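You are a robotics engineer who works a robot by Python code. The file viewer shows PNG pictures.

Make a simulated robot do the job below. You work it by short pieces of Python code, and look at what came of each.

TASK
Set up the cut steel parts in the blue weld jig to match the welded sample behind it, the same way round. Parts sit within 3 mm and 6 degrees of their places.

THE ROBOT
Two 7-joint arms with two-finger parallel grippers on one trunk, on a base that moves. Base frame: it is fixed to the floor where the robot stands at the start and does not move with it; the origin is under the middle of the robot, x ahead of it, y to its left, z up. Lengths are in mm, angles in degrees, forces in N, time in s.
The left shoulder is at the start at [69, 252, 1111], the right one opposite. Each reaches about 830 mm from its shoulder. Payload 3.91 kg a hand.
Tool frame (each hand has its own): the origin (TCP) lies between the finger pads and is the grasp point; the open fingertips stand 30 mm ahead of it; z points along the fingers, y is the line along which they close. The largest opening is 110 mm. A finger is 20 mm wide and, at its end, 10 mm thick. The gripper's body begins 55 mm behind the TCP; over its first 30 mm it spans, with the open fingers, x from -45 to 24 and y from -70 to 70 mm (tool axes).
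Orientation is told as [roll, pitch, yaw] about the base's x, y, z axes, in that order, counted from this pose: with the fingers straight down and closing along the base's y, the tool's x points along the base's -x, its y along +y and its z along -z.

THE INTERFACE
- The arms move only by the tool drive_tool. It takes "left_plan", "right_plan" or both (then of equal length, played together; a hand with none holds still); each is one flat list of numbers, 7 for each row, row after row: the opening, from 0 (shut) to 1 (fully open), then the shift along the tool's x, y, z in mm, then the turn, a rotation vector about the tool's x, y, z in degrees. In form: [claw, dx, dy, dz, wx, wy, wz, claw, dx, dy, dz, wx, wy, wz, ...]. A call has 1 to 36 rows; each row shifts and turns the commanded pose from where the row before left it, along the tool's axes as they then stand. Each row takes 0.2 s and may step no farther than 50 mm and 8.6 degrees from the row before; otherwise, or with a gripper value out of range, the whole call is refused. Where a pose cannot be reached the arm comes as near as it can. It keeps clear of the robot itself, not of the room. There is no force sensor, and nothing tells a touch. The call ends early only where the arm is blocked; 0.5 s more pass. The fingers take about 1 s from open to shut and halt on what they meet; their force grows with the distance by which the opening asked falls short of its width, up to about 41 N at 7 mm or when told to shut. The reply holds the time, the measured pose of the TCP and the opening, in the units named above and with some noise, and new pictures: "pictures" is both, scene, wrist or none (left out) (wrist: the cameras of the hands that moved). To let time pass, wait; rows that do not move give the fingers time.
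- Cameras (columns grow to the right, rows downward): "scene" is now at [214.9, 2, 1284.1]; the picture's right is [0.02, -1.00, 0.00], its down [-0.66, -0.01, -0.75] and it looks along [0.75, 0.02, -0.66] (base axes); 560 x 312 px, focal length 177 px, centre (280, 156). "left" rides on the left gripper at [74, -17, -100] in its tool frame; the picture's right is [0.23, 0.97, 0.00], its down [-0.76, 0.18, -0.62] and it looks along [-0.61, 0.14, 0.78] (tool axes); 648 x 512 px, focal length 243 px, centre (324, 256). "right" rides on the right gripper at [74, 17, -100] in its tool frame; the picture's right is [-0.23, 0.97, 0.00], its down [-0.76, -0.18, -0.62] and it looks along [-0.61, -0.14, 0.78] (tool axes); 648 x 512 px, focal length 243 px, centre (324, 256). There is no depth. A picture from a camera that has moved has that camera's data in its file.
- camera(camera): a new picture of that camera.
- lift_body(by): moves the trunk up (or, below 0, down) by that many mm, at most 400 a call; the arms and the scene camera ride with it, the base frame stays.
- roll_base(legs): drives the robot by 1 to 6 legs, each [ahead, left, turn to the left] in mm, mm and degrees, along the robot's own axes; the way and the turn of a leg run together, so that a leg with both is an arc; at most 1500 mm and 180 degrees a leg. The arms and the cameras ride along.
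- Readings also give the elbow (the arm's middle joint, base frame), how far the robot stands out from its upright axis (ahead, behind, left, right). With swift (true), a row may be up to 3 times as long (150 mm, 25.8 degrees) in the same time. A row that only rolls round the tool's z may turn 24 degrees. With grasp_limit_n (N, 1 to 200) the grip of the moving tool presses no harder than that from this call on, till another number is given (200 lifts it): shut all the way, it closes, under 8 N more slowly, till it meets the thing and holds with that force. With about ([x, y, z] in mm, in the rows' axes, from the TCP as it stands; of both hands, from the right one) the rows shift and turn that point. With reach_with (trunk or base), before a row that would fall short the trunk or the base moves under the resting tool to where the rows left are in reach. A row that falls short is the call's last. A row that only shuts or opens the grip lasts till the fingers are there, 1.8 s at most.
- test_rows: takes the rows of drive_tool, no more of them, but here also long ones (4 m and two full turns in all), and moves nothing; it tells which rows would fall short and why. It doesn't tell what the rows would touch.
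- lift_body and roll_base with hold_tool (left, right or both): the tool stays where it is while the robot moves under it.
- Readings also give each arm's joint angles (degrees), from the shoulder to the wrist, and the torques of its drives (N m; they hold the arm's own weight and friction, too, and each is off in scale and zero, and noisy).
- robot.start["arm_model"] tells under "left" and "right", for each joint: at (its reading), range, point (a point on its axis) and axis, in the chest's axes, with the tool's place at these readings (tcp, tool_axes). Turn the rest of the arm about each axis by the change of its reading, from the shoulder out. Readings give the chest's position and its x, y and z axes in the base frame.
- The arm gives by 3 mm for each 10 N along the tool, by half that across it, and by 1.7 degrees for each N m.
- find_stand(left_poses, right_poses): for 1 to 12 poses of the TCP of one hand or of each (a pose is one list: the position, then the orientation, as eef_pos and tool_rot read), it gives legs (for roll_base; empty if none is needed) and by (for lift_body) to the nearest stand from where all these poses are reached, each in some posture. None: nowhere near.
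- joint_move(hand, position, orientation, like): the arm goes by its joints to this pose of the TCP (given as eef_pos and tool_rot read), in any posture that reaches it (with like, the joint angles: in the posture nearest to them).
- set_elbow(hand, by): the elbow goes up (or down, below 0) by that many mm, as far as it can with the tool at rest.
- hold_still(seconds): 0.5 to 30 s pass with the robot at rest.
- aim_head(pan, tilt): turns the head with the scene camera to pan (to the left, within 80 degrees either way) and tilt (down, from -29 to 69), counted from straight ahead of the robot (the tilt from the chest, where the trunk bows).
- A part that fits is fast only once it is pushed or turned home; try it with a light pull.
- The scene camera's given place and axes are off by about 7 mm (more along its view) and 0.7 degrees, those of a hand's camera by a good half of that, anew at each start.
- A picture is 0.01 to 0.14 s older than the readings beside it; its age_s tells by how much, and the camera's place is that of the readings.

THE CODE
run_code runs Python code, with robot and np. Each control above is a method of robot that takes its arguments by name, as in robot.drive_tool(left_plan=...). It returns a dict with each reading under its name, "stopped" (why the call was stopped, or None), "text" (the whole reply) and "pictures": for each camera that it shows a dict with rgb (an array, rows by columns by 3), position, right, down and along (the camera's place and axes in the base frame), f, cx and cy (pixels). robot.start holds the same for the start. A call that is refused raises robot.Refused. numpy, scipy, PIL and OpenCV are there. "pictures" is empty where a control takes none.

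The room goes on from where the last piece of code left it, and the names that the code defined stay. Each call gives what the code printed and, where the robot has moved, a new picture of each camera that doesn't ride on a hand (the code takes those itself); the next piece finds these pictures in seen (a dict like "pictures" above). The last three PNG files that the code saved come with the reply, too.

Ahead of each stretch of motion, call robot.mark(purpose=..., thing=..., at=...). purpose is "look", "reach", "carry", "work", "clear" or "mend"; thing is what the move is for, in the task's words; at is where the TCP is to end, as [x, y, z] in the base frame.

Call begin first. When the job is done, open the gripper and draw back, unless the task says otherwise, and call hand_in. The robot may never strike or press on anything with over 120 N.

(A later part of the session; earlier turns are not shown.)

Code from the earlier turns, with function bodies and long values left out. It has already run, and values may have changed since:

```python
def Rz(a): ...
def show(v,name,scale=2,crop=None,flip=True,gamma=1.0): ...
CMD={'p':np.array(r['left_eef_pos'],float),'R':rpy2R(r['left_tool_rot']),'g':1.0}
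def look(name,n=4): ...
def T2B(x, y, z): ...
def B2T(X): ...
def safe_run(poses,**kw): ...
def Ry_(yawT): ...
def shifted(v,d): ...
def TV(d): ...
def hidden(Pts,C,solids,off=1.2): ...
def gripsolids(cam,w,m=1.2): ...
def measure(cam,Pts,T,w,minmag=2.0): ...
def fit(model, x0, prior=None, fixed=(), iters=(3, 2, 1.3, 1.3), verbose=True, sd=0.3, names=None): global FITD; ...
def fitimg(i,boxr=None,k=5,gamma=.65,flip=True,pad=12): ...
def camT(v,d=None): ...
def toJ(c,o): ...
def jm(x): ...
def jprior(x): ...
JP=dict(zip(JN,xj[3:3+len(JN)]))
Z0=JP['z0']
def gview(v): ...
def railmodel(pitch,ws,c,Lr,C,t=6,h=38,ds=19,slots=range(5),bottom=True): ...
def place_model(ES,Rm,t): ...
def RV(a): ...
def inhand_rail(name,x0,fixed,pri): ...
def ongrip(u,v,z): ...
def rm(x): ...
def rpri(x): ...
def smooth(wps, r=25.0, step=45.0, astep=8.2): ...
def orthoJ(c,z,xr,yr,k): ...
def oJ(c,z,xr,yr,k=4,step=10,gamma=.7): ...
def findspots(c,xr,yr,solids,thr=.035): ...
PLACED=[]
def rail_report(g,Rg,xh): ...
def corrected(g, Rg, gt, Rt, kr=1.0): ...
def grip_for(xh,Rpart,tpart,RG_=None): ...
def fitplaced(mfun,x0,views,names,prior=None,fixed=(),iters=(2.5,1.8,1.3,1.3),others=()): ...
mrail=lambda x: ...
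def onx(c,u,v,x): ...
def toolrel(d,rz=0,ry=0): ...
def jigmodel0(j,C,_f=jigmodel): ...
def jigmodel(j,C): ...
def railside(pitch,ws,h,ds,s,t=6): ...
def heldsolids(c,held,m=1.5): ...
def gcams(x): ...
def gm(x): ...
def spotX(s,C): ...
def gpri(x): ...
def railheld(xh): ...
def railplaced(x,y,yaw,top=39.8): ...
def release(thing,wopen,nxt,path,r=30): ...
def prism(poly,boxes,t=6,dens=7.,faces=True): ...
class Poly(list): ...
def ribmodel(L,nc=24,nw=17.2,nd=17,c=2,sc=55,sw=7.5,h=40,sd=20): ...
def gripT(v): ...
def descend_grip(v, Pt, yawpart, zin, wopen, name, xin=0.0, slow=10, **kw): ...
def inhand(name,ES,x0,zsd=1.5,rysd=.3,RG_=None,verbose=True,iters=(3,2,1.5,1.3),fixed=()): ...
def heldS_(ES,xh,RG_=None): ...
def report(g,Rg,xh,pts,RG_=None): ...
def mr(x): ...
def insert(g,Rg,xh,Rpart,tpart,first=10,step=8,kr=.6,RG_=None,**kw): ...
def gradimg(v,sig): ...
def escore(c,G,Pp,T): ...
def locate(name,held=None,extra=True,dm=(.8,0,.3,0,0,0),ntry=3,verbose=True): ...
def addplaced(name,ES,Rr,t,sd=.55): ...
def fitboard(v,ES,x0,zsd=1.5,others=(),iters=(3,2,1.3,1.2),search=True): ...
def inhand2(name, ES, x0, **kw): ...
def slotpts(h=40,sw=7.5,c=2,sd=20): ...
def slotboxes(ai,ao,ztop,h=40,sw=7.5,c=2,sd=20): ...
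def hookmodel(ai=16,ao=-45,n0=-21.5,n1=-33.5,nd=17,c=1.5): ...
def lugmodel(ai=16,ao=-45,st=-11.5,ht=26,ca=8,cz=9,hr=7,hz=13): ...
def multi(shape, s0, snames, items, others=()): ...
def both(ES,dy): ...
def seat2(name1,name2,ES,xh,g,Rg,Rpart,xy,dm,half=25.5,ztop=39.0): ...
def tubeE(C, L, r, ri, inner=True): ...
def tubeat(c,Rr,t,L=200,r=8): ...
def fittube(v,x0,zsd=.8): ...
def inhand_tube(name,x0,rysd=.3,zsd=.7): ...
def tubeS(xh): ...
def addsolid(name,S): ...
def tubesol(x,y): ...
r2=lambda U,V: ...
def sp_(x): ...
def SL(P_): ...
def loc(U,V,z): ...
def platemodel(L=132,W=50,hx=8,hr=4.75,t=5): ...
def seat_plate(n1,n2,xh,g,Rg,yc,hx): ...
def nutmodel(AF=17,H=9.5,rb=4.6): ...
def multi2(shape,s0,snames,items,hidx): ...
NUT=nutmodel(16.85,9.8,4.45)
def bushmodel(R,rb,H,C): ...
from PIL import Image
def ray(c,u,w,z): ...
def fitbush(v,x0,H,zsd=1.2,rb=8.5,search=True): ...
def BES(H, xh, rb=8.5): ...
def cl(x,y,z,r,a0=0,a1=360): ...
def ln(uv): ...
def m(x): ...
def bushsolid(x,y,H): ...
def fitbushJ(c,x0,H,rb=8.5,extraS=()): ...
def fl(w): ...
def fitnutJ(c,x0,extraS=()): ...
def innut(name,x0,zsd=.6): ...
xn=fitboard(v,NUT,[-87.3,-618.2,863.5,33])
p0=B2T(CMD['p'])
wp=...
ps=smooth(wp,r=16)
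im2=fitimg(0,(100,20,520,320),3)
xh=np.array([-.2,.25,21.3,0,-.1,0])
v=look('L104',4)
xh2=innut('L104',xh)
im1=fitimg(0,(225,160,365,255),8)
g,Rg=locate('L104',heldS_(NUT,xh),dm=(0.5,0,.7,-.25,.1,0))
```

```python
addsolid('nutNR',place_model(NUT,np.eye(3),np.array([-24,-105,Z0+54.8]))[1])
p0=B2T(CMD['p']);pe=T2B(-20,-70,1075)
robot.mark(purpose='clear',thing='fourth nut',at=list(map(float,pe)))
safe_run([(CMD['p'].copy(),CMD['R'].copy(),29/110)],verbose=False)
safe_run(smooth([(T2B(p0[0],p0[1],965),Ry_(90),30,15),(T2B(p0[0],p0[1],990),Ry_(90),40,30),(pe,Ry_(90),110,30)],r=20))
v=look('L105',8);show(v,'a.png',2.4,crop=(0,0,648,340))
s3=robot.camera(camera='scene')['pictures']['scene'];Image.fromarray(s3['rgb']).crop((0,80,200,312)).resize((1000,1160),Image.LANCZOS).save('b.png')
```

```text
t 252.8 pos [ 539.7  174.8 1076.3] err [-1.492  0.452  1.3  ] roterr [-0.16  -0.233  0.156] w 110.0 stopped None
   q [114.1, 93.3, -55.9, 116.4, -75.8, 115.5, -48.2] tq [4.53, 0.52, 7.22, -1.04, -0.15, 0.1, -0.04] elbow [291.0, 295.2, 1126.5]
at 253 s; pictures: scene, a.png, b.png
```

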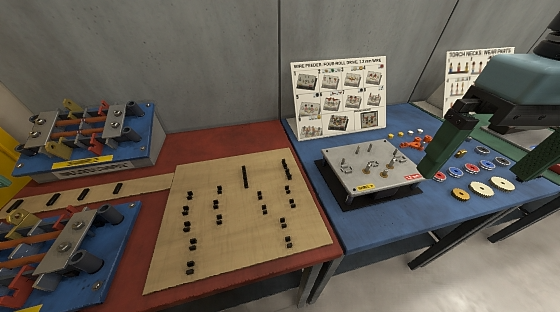

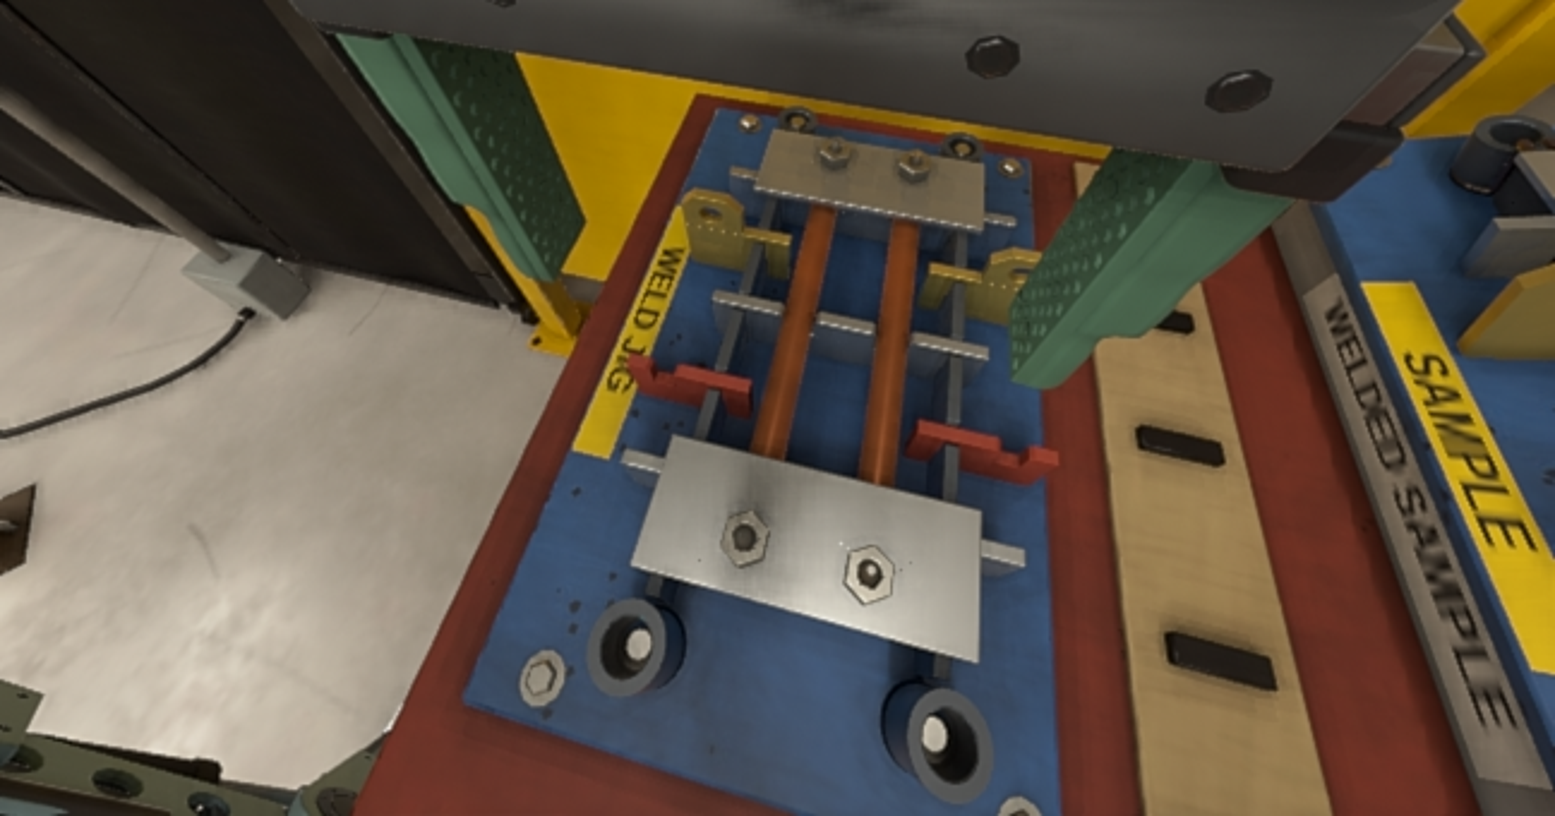

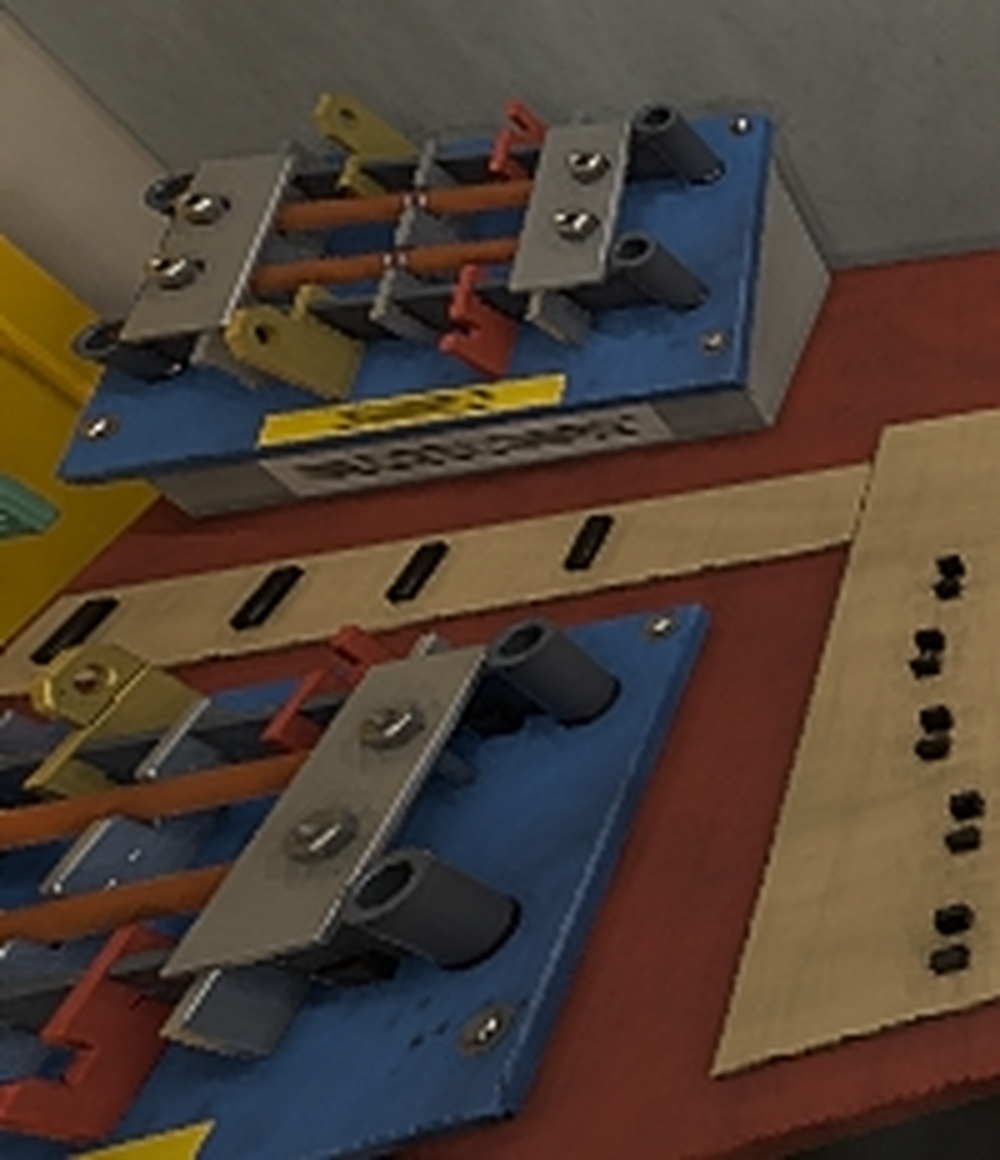

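```python
g,Rg=locate('L105',None,dm=(0.5,0,.7,-.25,.1,0));fitimg(0,(170,0,480,310),4.5).save('a.png')
c=v['cj'];allS=[s_ for p_ in PLACED for s_ in p_['S']]+jigmodel(JP,c['position'])[1]+gripsolids(c,v['w'])
NOM={'railN':(-55,0),'railF':(55,0),'ribM':(0,0),'ribL':(0,88),'ribR':(0,-88),'lugF':(55,43),'lugN':(-55,43),'hookF':(55,-42.5),'hookN':(-55,-42.5),'tubeN':(-24,0),'tubeF':(24,0),'plateL':(0,97),'plateR':(0,-97)}
for p_ in PLACED:
    if p_.get('E') is None: continue
    P0,T0=p_['E'];cen=(P0.min(0)+P0.max(0))/2
    def m(x):
        Rr=RV(x[3:6]);return [(c,((P0-cen)@Rr.T+cen+x[:3],T0@Rr.T),allS)]
    print(p_['name'],'model centre',np.round(cen-[0,0,Z0],1),'lo',np.round(P0.min(0)-[0,0,Z0],1),'hi',np.round(P0.max(0)-[0,0,Z0],1))
    try: fit(m,np.zeros(6),lambda x:x/np.array([2,2,1,2,2,4]),names=['dx','dy','dz','rx','ry','rz'],iters=(2.5,1.5,1.2))
    except Exception as e: print(e)
others=lambda n:[s_ for p_ in PLACED if p_['name']!=n for s_ in p_['S']]+gripsolids(c,v['w'])
for n,x,y in (('nutFL',24,105),('nutNL',-24,105),('nutFR',24,-105),('nutNR',-24,-105)): print(n);fitnutJ(c,[x,y,Z0+54.8,0],others(n))
for n,x,y,H in (('bushFR',55,-145,50),('bushNR',-55,-145,50),('bushFL',55,145,28),('bushNL',-55,145,28)): print(n);fitbushJ(c,[x,y,Z0+5+H],H,extraS=others(n))
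```

```text
scores [4.59, 4.59, 4.59]
L105 d [ 0.48 -0.55  0.55 -0.14  0.07 -0.09] sd [0.35 0.32 0.17 0.06 0.06 0.02] edges 730 rms 0.68 spots 12 rms px 0.09
   grip [ -19.73  -69.2  1076.61] rpy [-0.12  0.24 90.08] | cmd [ -20.  -70. 1075.] [ 0.  0. 90.] | read [ -21.4  -69.3 1076.3]
railN model centre [-54.6   0.2  19.9] lo [ -57.7 -130.1    0. ] hi [-51.5 130.6  39.8]
dx 0.11(0.11), dy 0.43(0.18), dz 1.09(0.29), rx 0.38(0.32), ry 0.18(0.30), rz -0.04(0.09)
rms px 0.27 n [84]
railF model centre [55.   0.5 19.9] lo [  51.5 -129.8    0. ] hi [ 58.5 130.8  39.8]
dx 0.69(0.22), dy 0.73(0.18), dz 0.33(0.28), rx 0.49(0.33), ry -1.95(0.68), rz 0.30(0.09)
rms px 0.31 n [77]
ribM model centre [ 0.4  0.2 19.8] lo [-69.6  -2.8  -0.2] hi [70.4  3.3 39.8]
dx -0.20(0.07), dy 0.07(0.18), dz 0.31(0.38), rx 1.55(0.39), ry 0.38(0.28), rz -0.03(0.15)
rms px 0.32 n [74]
ribL model centre [-0.5 85.5 19.8] lo [-85.5  82.5  -0.2] hi [84.5 88.5 39.8]
dx -0.01(0.20), dy -0.01(0.51), dz 0.17(0.73), rx 1.81(1.12), ry -2.16(0.67), rz -1.58(0.62)
rms px 0.24 n [18]
ribR model centre [  0.3 -84.6  19.8] lo [-84.7 -87.9  -0.2] hi [ 85.3 -81.3  39.8]
dx -0.25(0.17), dy 0.10(0.10), dz -0.28(0.35), rx 0.61(0.32), ry 0.19(0.66), rz -0.09(0.11)
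rms px 0.09 n [21]
lugF model centre [69.8 43.3 33.2] lo [39.3 40.3 -0.2] hi [100.2  46.3  66.6]
dx -0.20(0.20), dy -0.41(0.56), dz 0.68(0.84), rx 1.04(0.27), ry -1.16(0.27), rz -0.64(0.46)
rms px 0.32 n [67]
lugN model centre [-68.4  43.4  33.2] lo [-98.9  40.4  -0.2] hi [-38.   46.4  66.6]
dx 0.14(0.16), dy -0.57(0.42), dz 0.98(0.62), rx 0.64(0.26), ry 0.76(0.23), rz 0.02(0.34)
rms px 0.33 n [93]
hookF model centre [ 69.3 -42.3  19.8] lo [ 38.8 -45.5  -0.2] hi [ 99.9 -39.2  39.8]
dx 0.90(0.21), dy 0.38(0.22), dz -1.35(0.60), rx 0.55(0.22), ry 0.02(0.37), rz 0.03(0.21)
rms px 0.23 n [64]
hookN model centre [-68.6 -42.4  19.8] lo [-99.2 -45.4  -0.2] hi [-38.1 -39.4  39.8]
dx -1.25(0.22), dy 0.47(0.26), dz -1.37(0.75), rx 0.41(0.25), ry 1.90(0.49), rz 0.51(0.25)
rms px 0.32 n [59]
plateL model centre [ 0.3 96.6 44.8] lo [-65.6  71.7  44.8] hi [ 66.2 121.5  44.8]
dx -0.76(0.18), dy -1.72(0.50), dz 0.19(0.36), rx 0.34(1.23), ry 0.34(0.54), rz 0.29(0.38)
rms px 0.13 n [36]
plateR model centre [  0.1 -97.6  44.8] lo [ -65.9 -122.5   44.8] hi [ 66.  -72.7  44.8]
dx 0.59(0.20), dy 0.00(0.06), dz -0.32(0.25), rx 1.77(0.66), ry 0.55(0.66), rz 0.12(0.10)
rms px 0.16 n [52]
nutFL
x 23.33(0.13), y 103.58(0.86), z 921.09(0.93), yaw -0.77(1.38)
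rms px 0.33 n [54]
   top above plate 55.48
nutNL
x -24.21(0.12), y 103.16(0.87), z 920.55(0.94), yaw 5.68(1.49)
rms px 0.34 n [53]
   top above plate 54.94
nutFR
x 23.78(0.10), y -104.97(0.11), z 918.52(0.81), yaw -1.84(0.74)
rms px 0.33 n [58]
   top above plate 52.91
nutNR
x -24.07(0.09), y -104.85(0.11), z 919.65(0.84), yaw 3.38(0.82)
rms px 0.36 n [60]
   top above plate 54.05
bushFR
x 54.91(0.13), y -145.65(0.04), z 921.65(0.54)
rms px 0.33 n [72]
   top above plate 56.05
bushNR
x -54.81(0.13), y -145.77(0.04), z 921.80(0.64)
rms px 0.36 n [71]
   top above plate 56.2
bushFL
x 55.00(0.00), y 145.00(0.00), z 898.60(0.00)
numpy/_core/fromnumeric.py:3860: RuntimeWarning: Mean of empty slice.
  return _methods._mean(a, axis=axis, dtype=dtype,
numpy/_core/_methods.py:144: RuntimeWarning: invalid value encountered in scalar divide
  ret = ret.dtype.type(ret / rcount)
rms px nan n [0]
   top above plate 33.0
bushNL
x -55.00(0.00), y 145.00(0.00), z 898.60(0.00)
rms px nan n [0]
   top above plate 33.0
at 253 s; pictures: a.png
```

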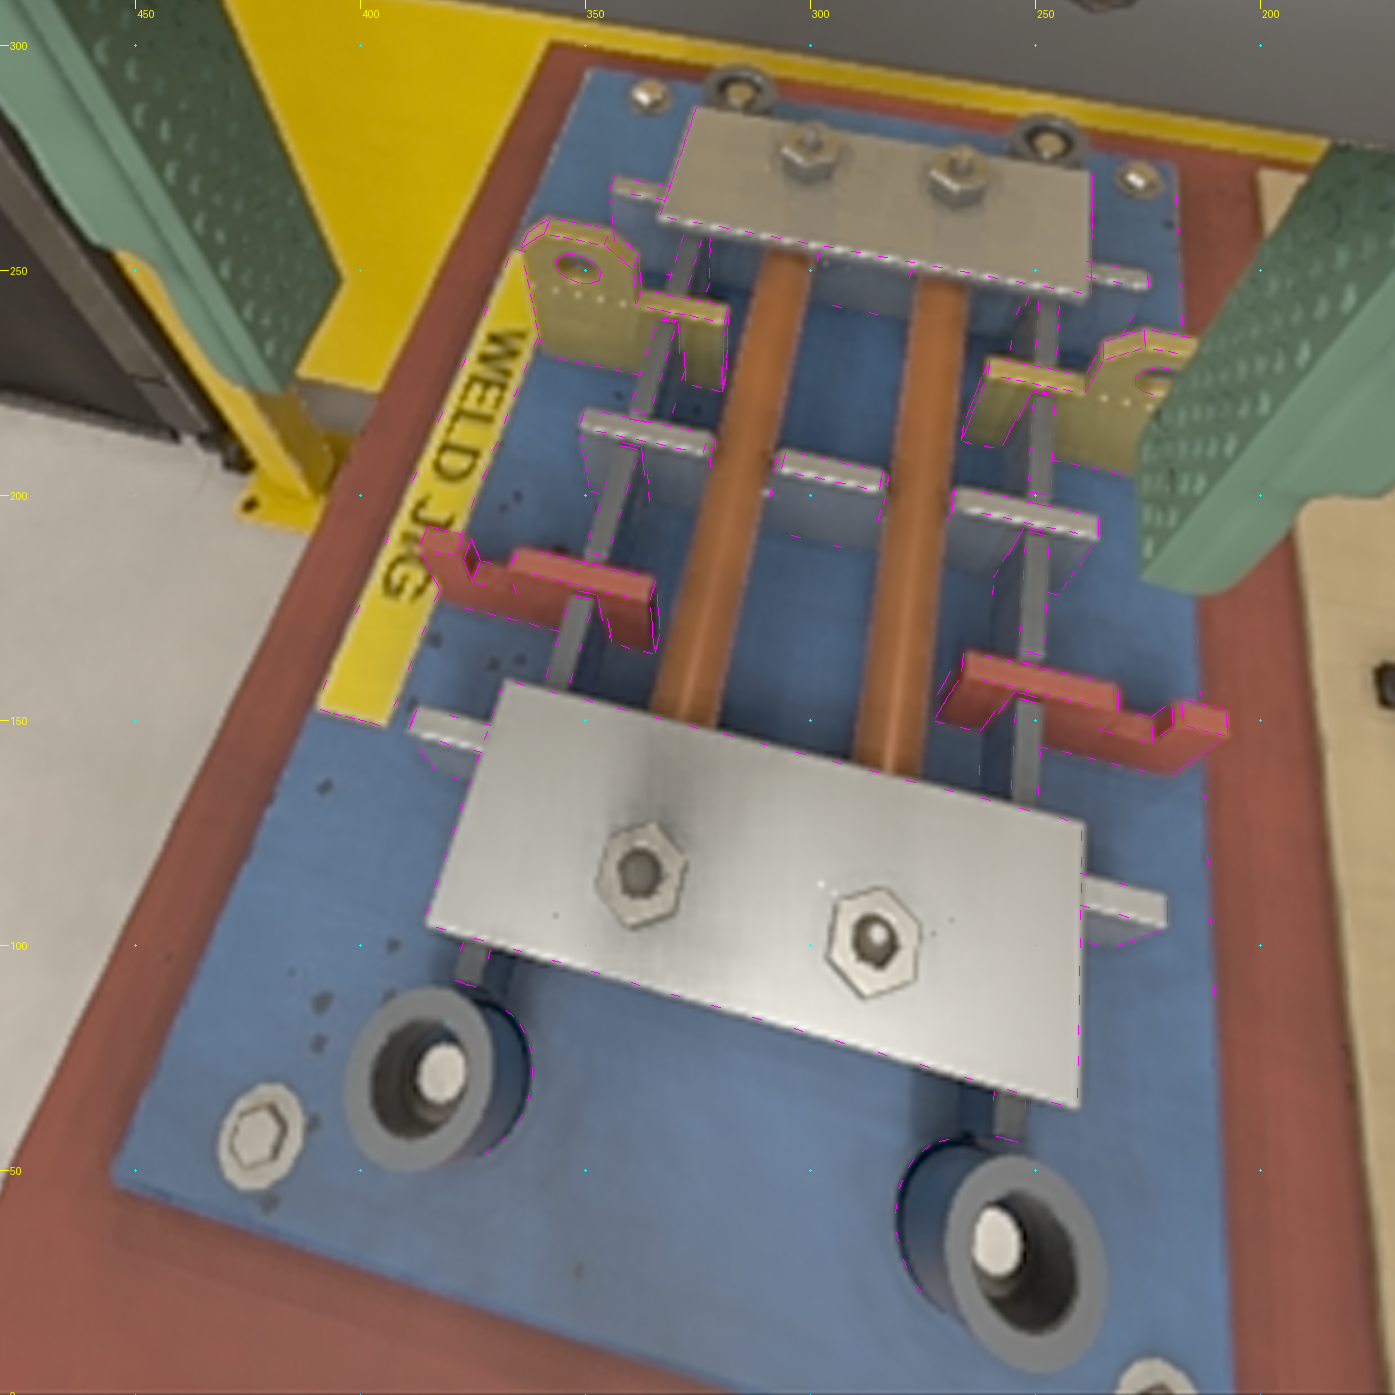

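```python
v2=look('L106',24);v2c=shifted(camT(v2),np.zeros(6));cc=dict(c);cc['rgb']=v2['rgb']
from PIL import ImageDraw
ims=[]
for n,x,y in (('nutFL',24,105),('nutNL',-24,105),('nutFR',24,-105),('nutNR',-24,-105)):
    im=oJ(cc,Z0+54.8,(x-18,x+18),(y-18,y+18),16,100,.8).convert('RGB');d=ImageDraw.Draw(im);W=im.size[0]
    V=[(W/2-16*9.81*np.sin(a),W/2-16*9.81*np.cos(a)) for a in np.radians(30+60*np.arange(7))]
    for p_ in V: d.ellipse([p_[0]-2,p_[1]-2,p_[0]+2,p_[1]+2],fill=(255,0,255))
    d.text((5,W-14),n,fill=(255,255,0));ims.append(im)
    for y0 in (-3,3): fitnutJ(cc,[x,y,Z0+54.8,y0],others(n))
W=ims[0].size[0];im=Image.new('RGB',(2*W,2*W))
for i,(a,b) in zip(ims,((0,0),(0,1),(1,0),(1,1))): im.paste(i,(a*W,b*W))
im.save('a.png')
```

```text
x 23.36(0.13), y 103.58(0.86), z 921.08(0.93), yaw -1.45(1.41)
rms px 0.33 n [54]
   top above plate 55.48
x 23.29(0.13), y 103.54(0.87), z 921.16(0.93), yaw -1.22(1.39)
rms px 0.33 n [54]
   top above plate 55.55
x -24.11(0.11), y 102.98(0.86), z 920.87(0.93), yaw 4.36(1.38)
rms px 0.32 n [55]
   top above plate 55.26
x -24.18(0.12), y 103.21(0.87), z 920.57(0.94), yaw 5.26(1.49)
rms px 0.33 n [53]
   top above plate 54.96
x 23.78(0.10), y -104.97(0.11), z 918.52(0.81), yaw -1.87(0.74)
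rms px 0.33 n [58]
   top above plate 52.92
x 23.65(0.11), y -105.13(0.12), z 919.13(0.83), yaw -2.19(0.76)
rms px 0.35 n [47]
   top above plate 53.53
x -24.11(0.09), y -104.94(0.11), z 920.27(0.83), yaw -3.29(0.92)
rms px 0.35 n [59]
   top above plate 54.66
x -24.10(0.08), y -104.84(0.11), z 920.24(0.83), yaw 3.72(0.82)
rms px 0.36 n [60]
   top above plate 54.63
at 253 s; pictures: a.png
```

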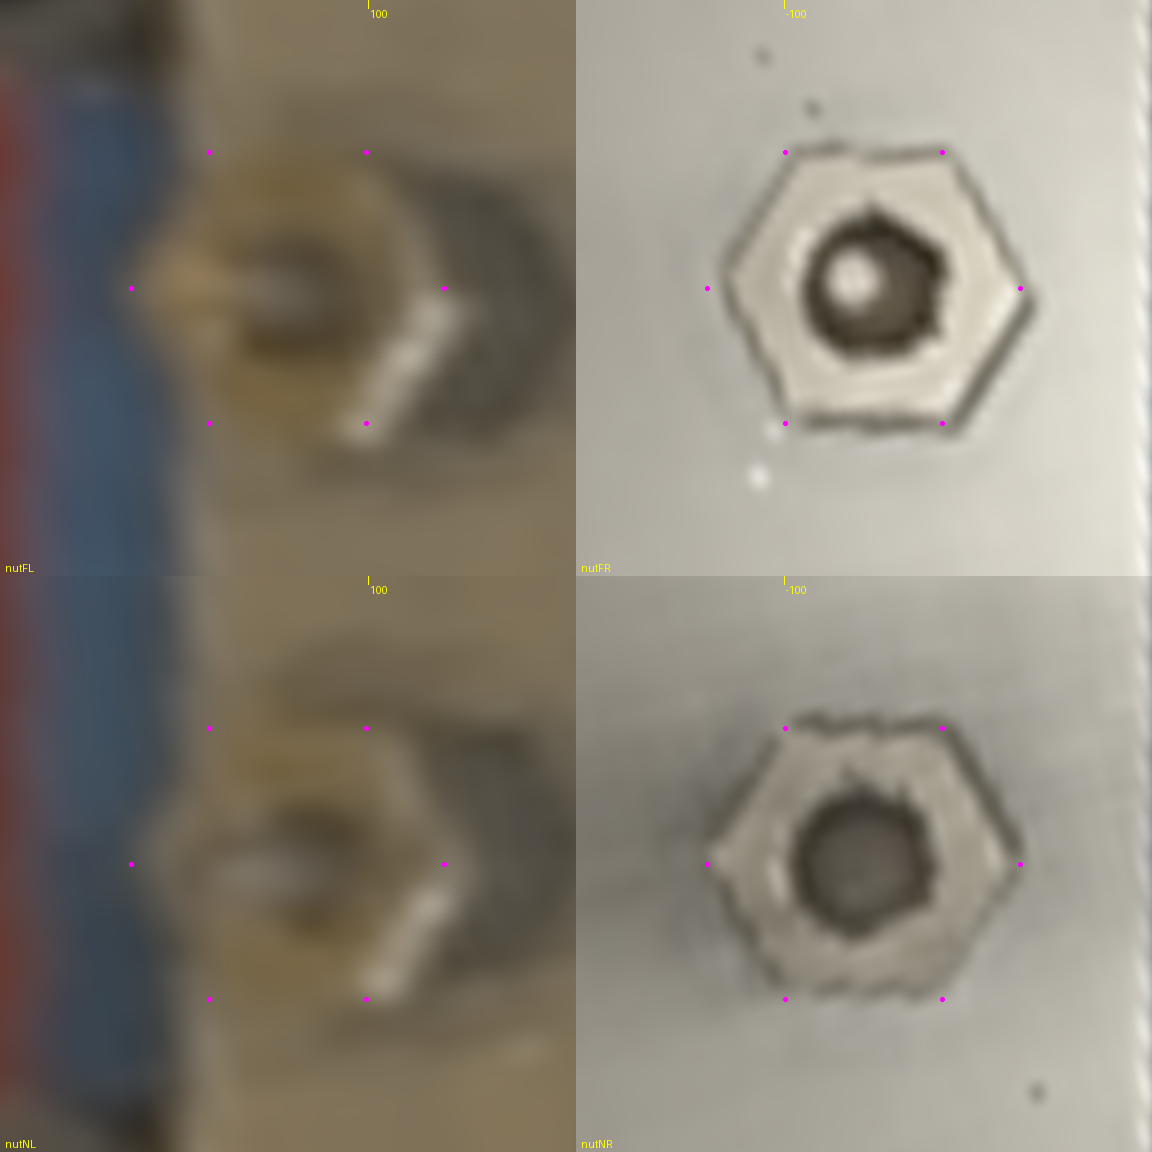

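Request:
hand_in()

```text
Handed in.
```

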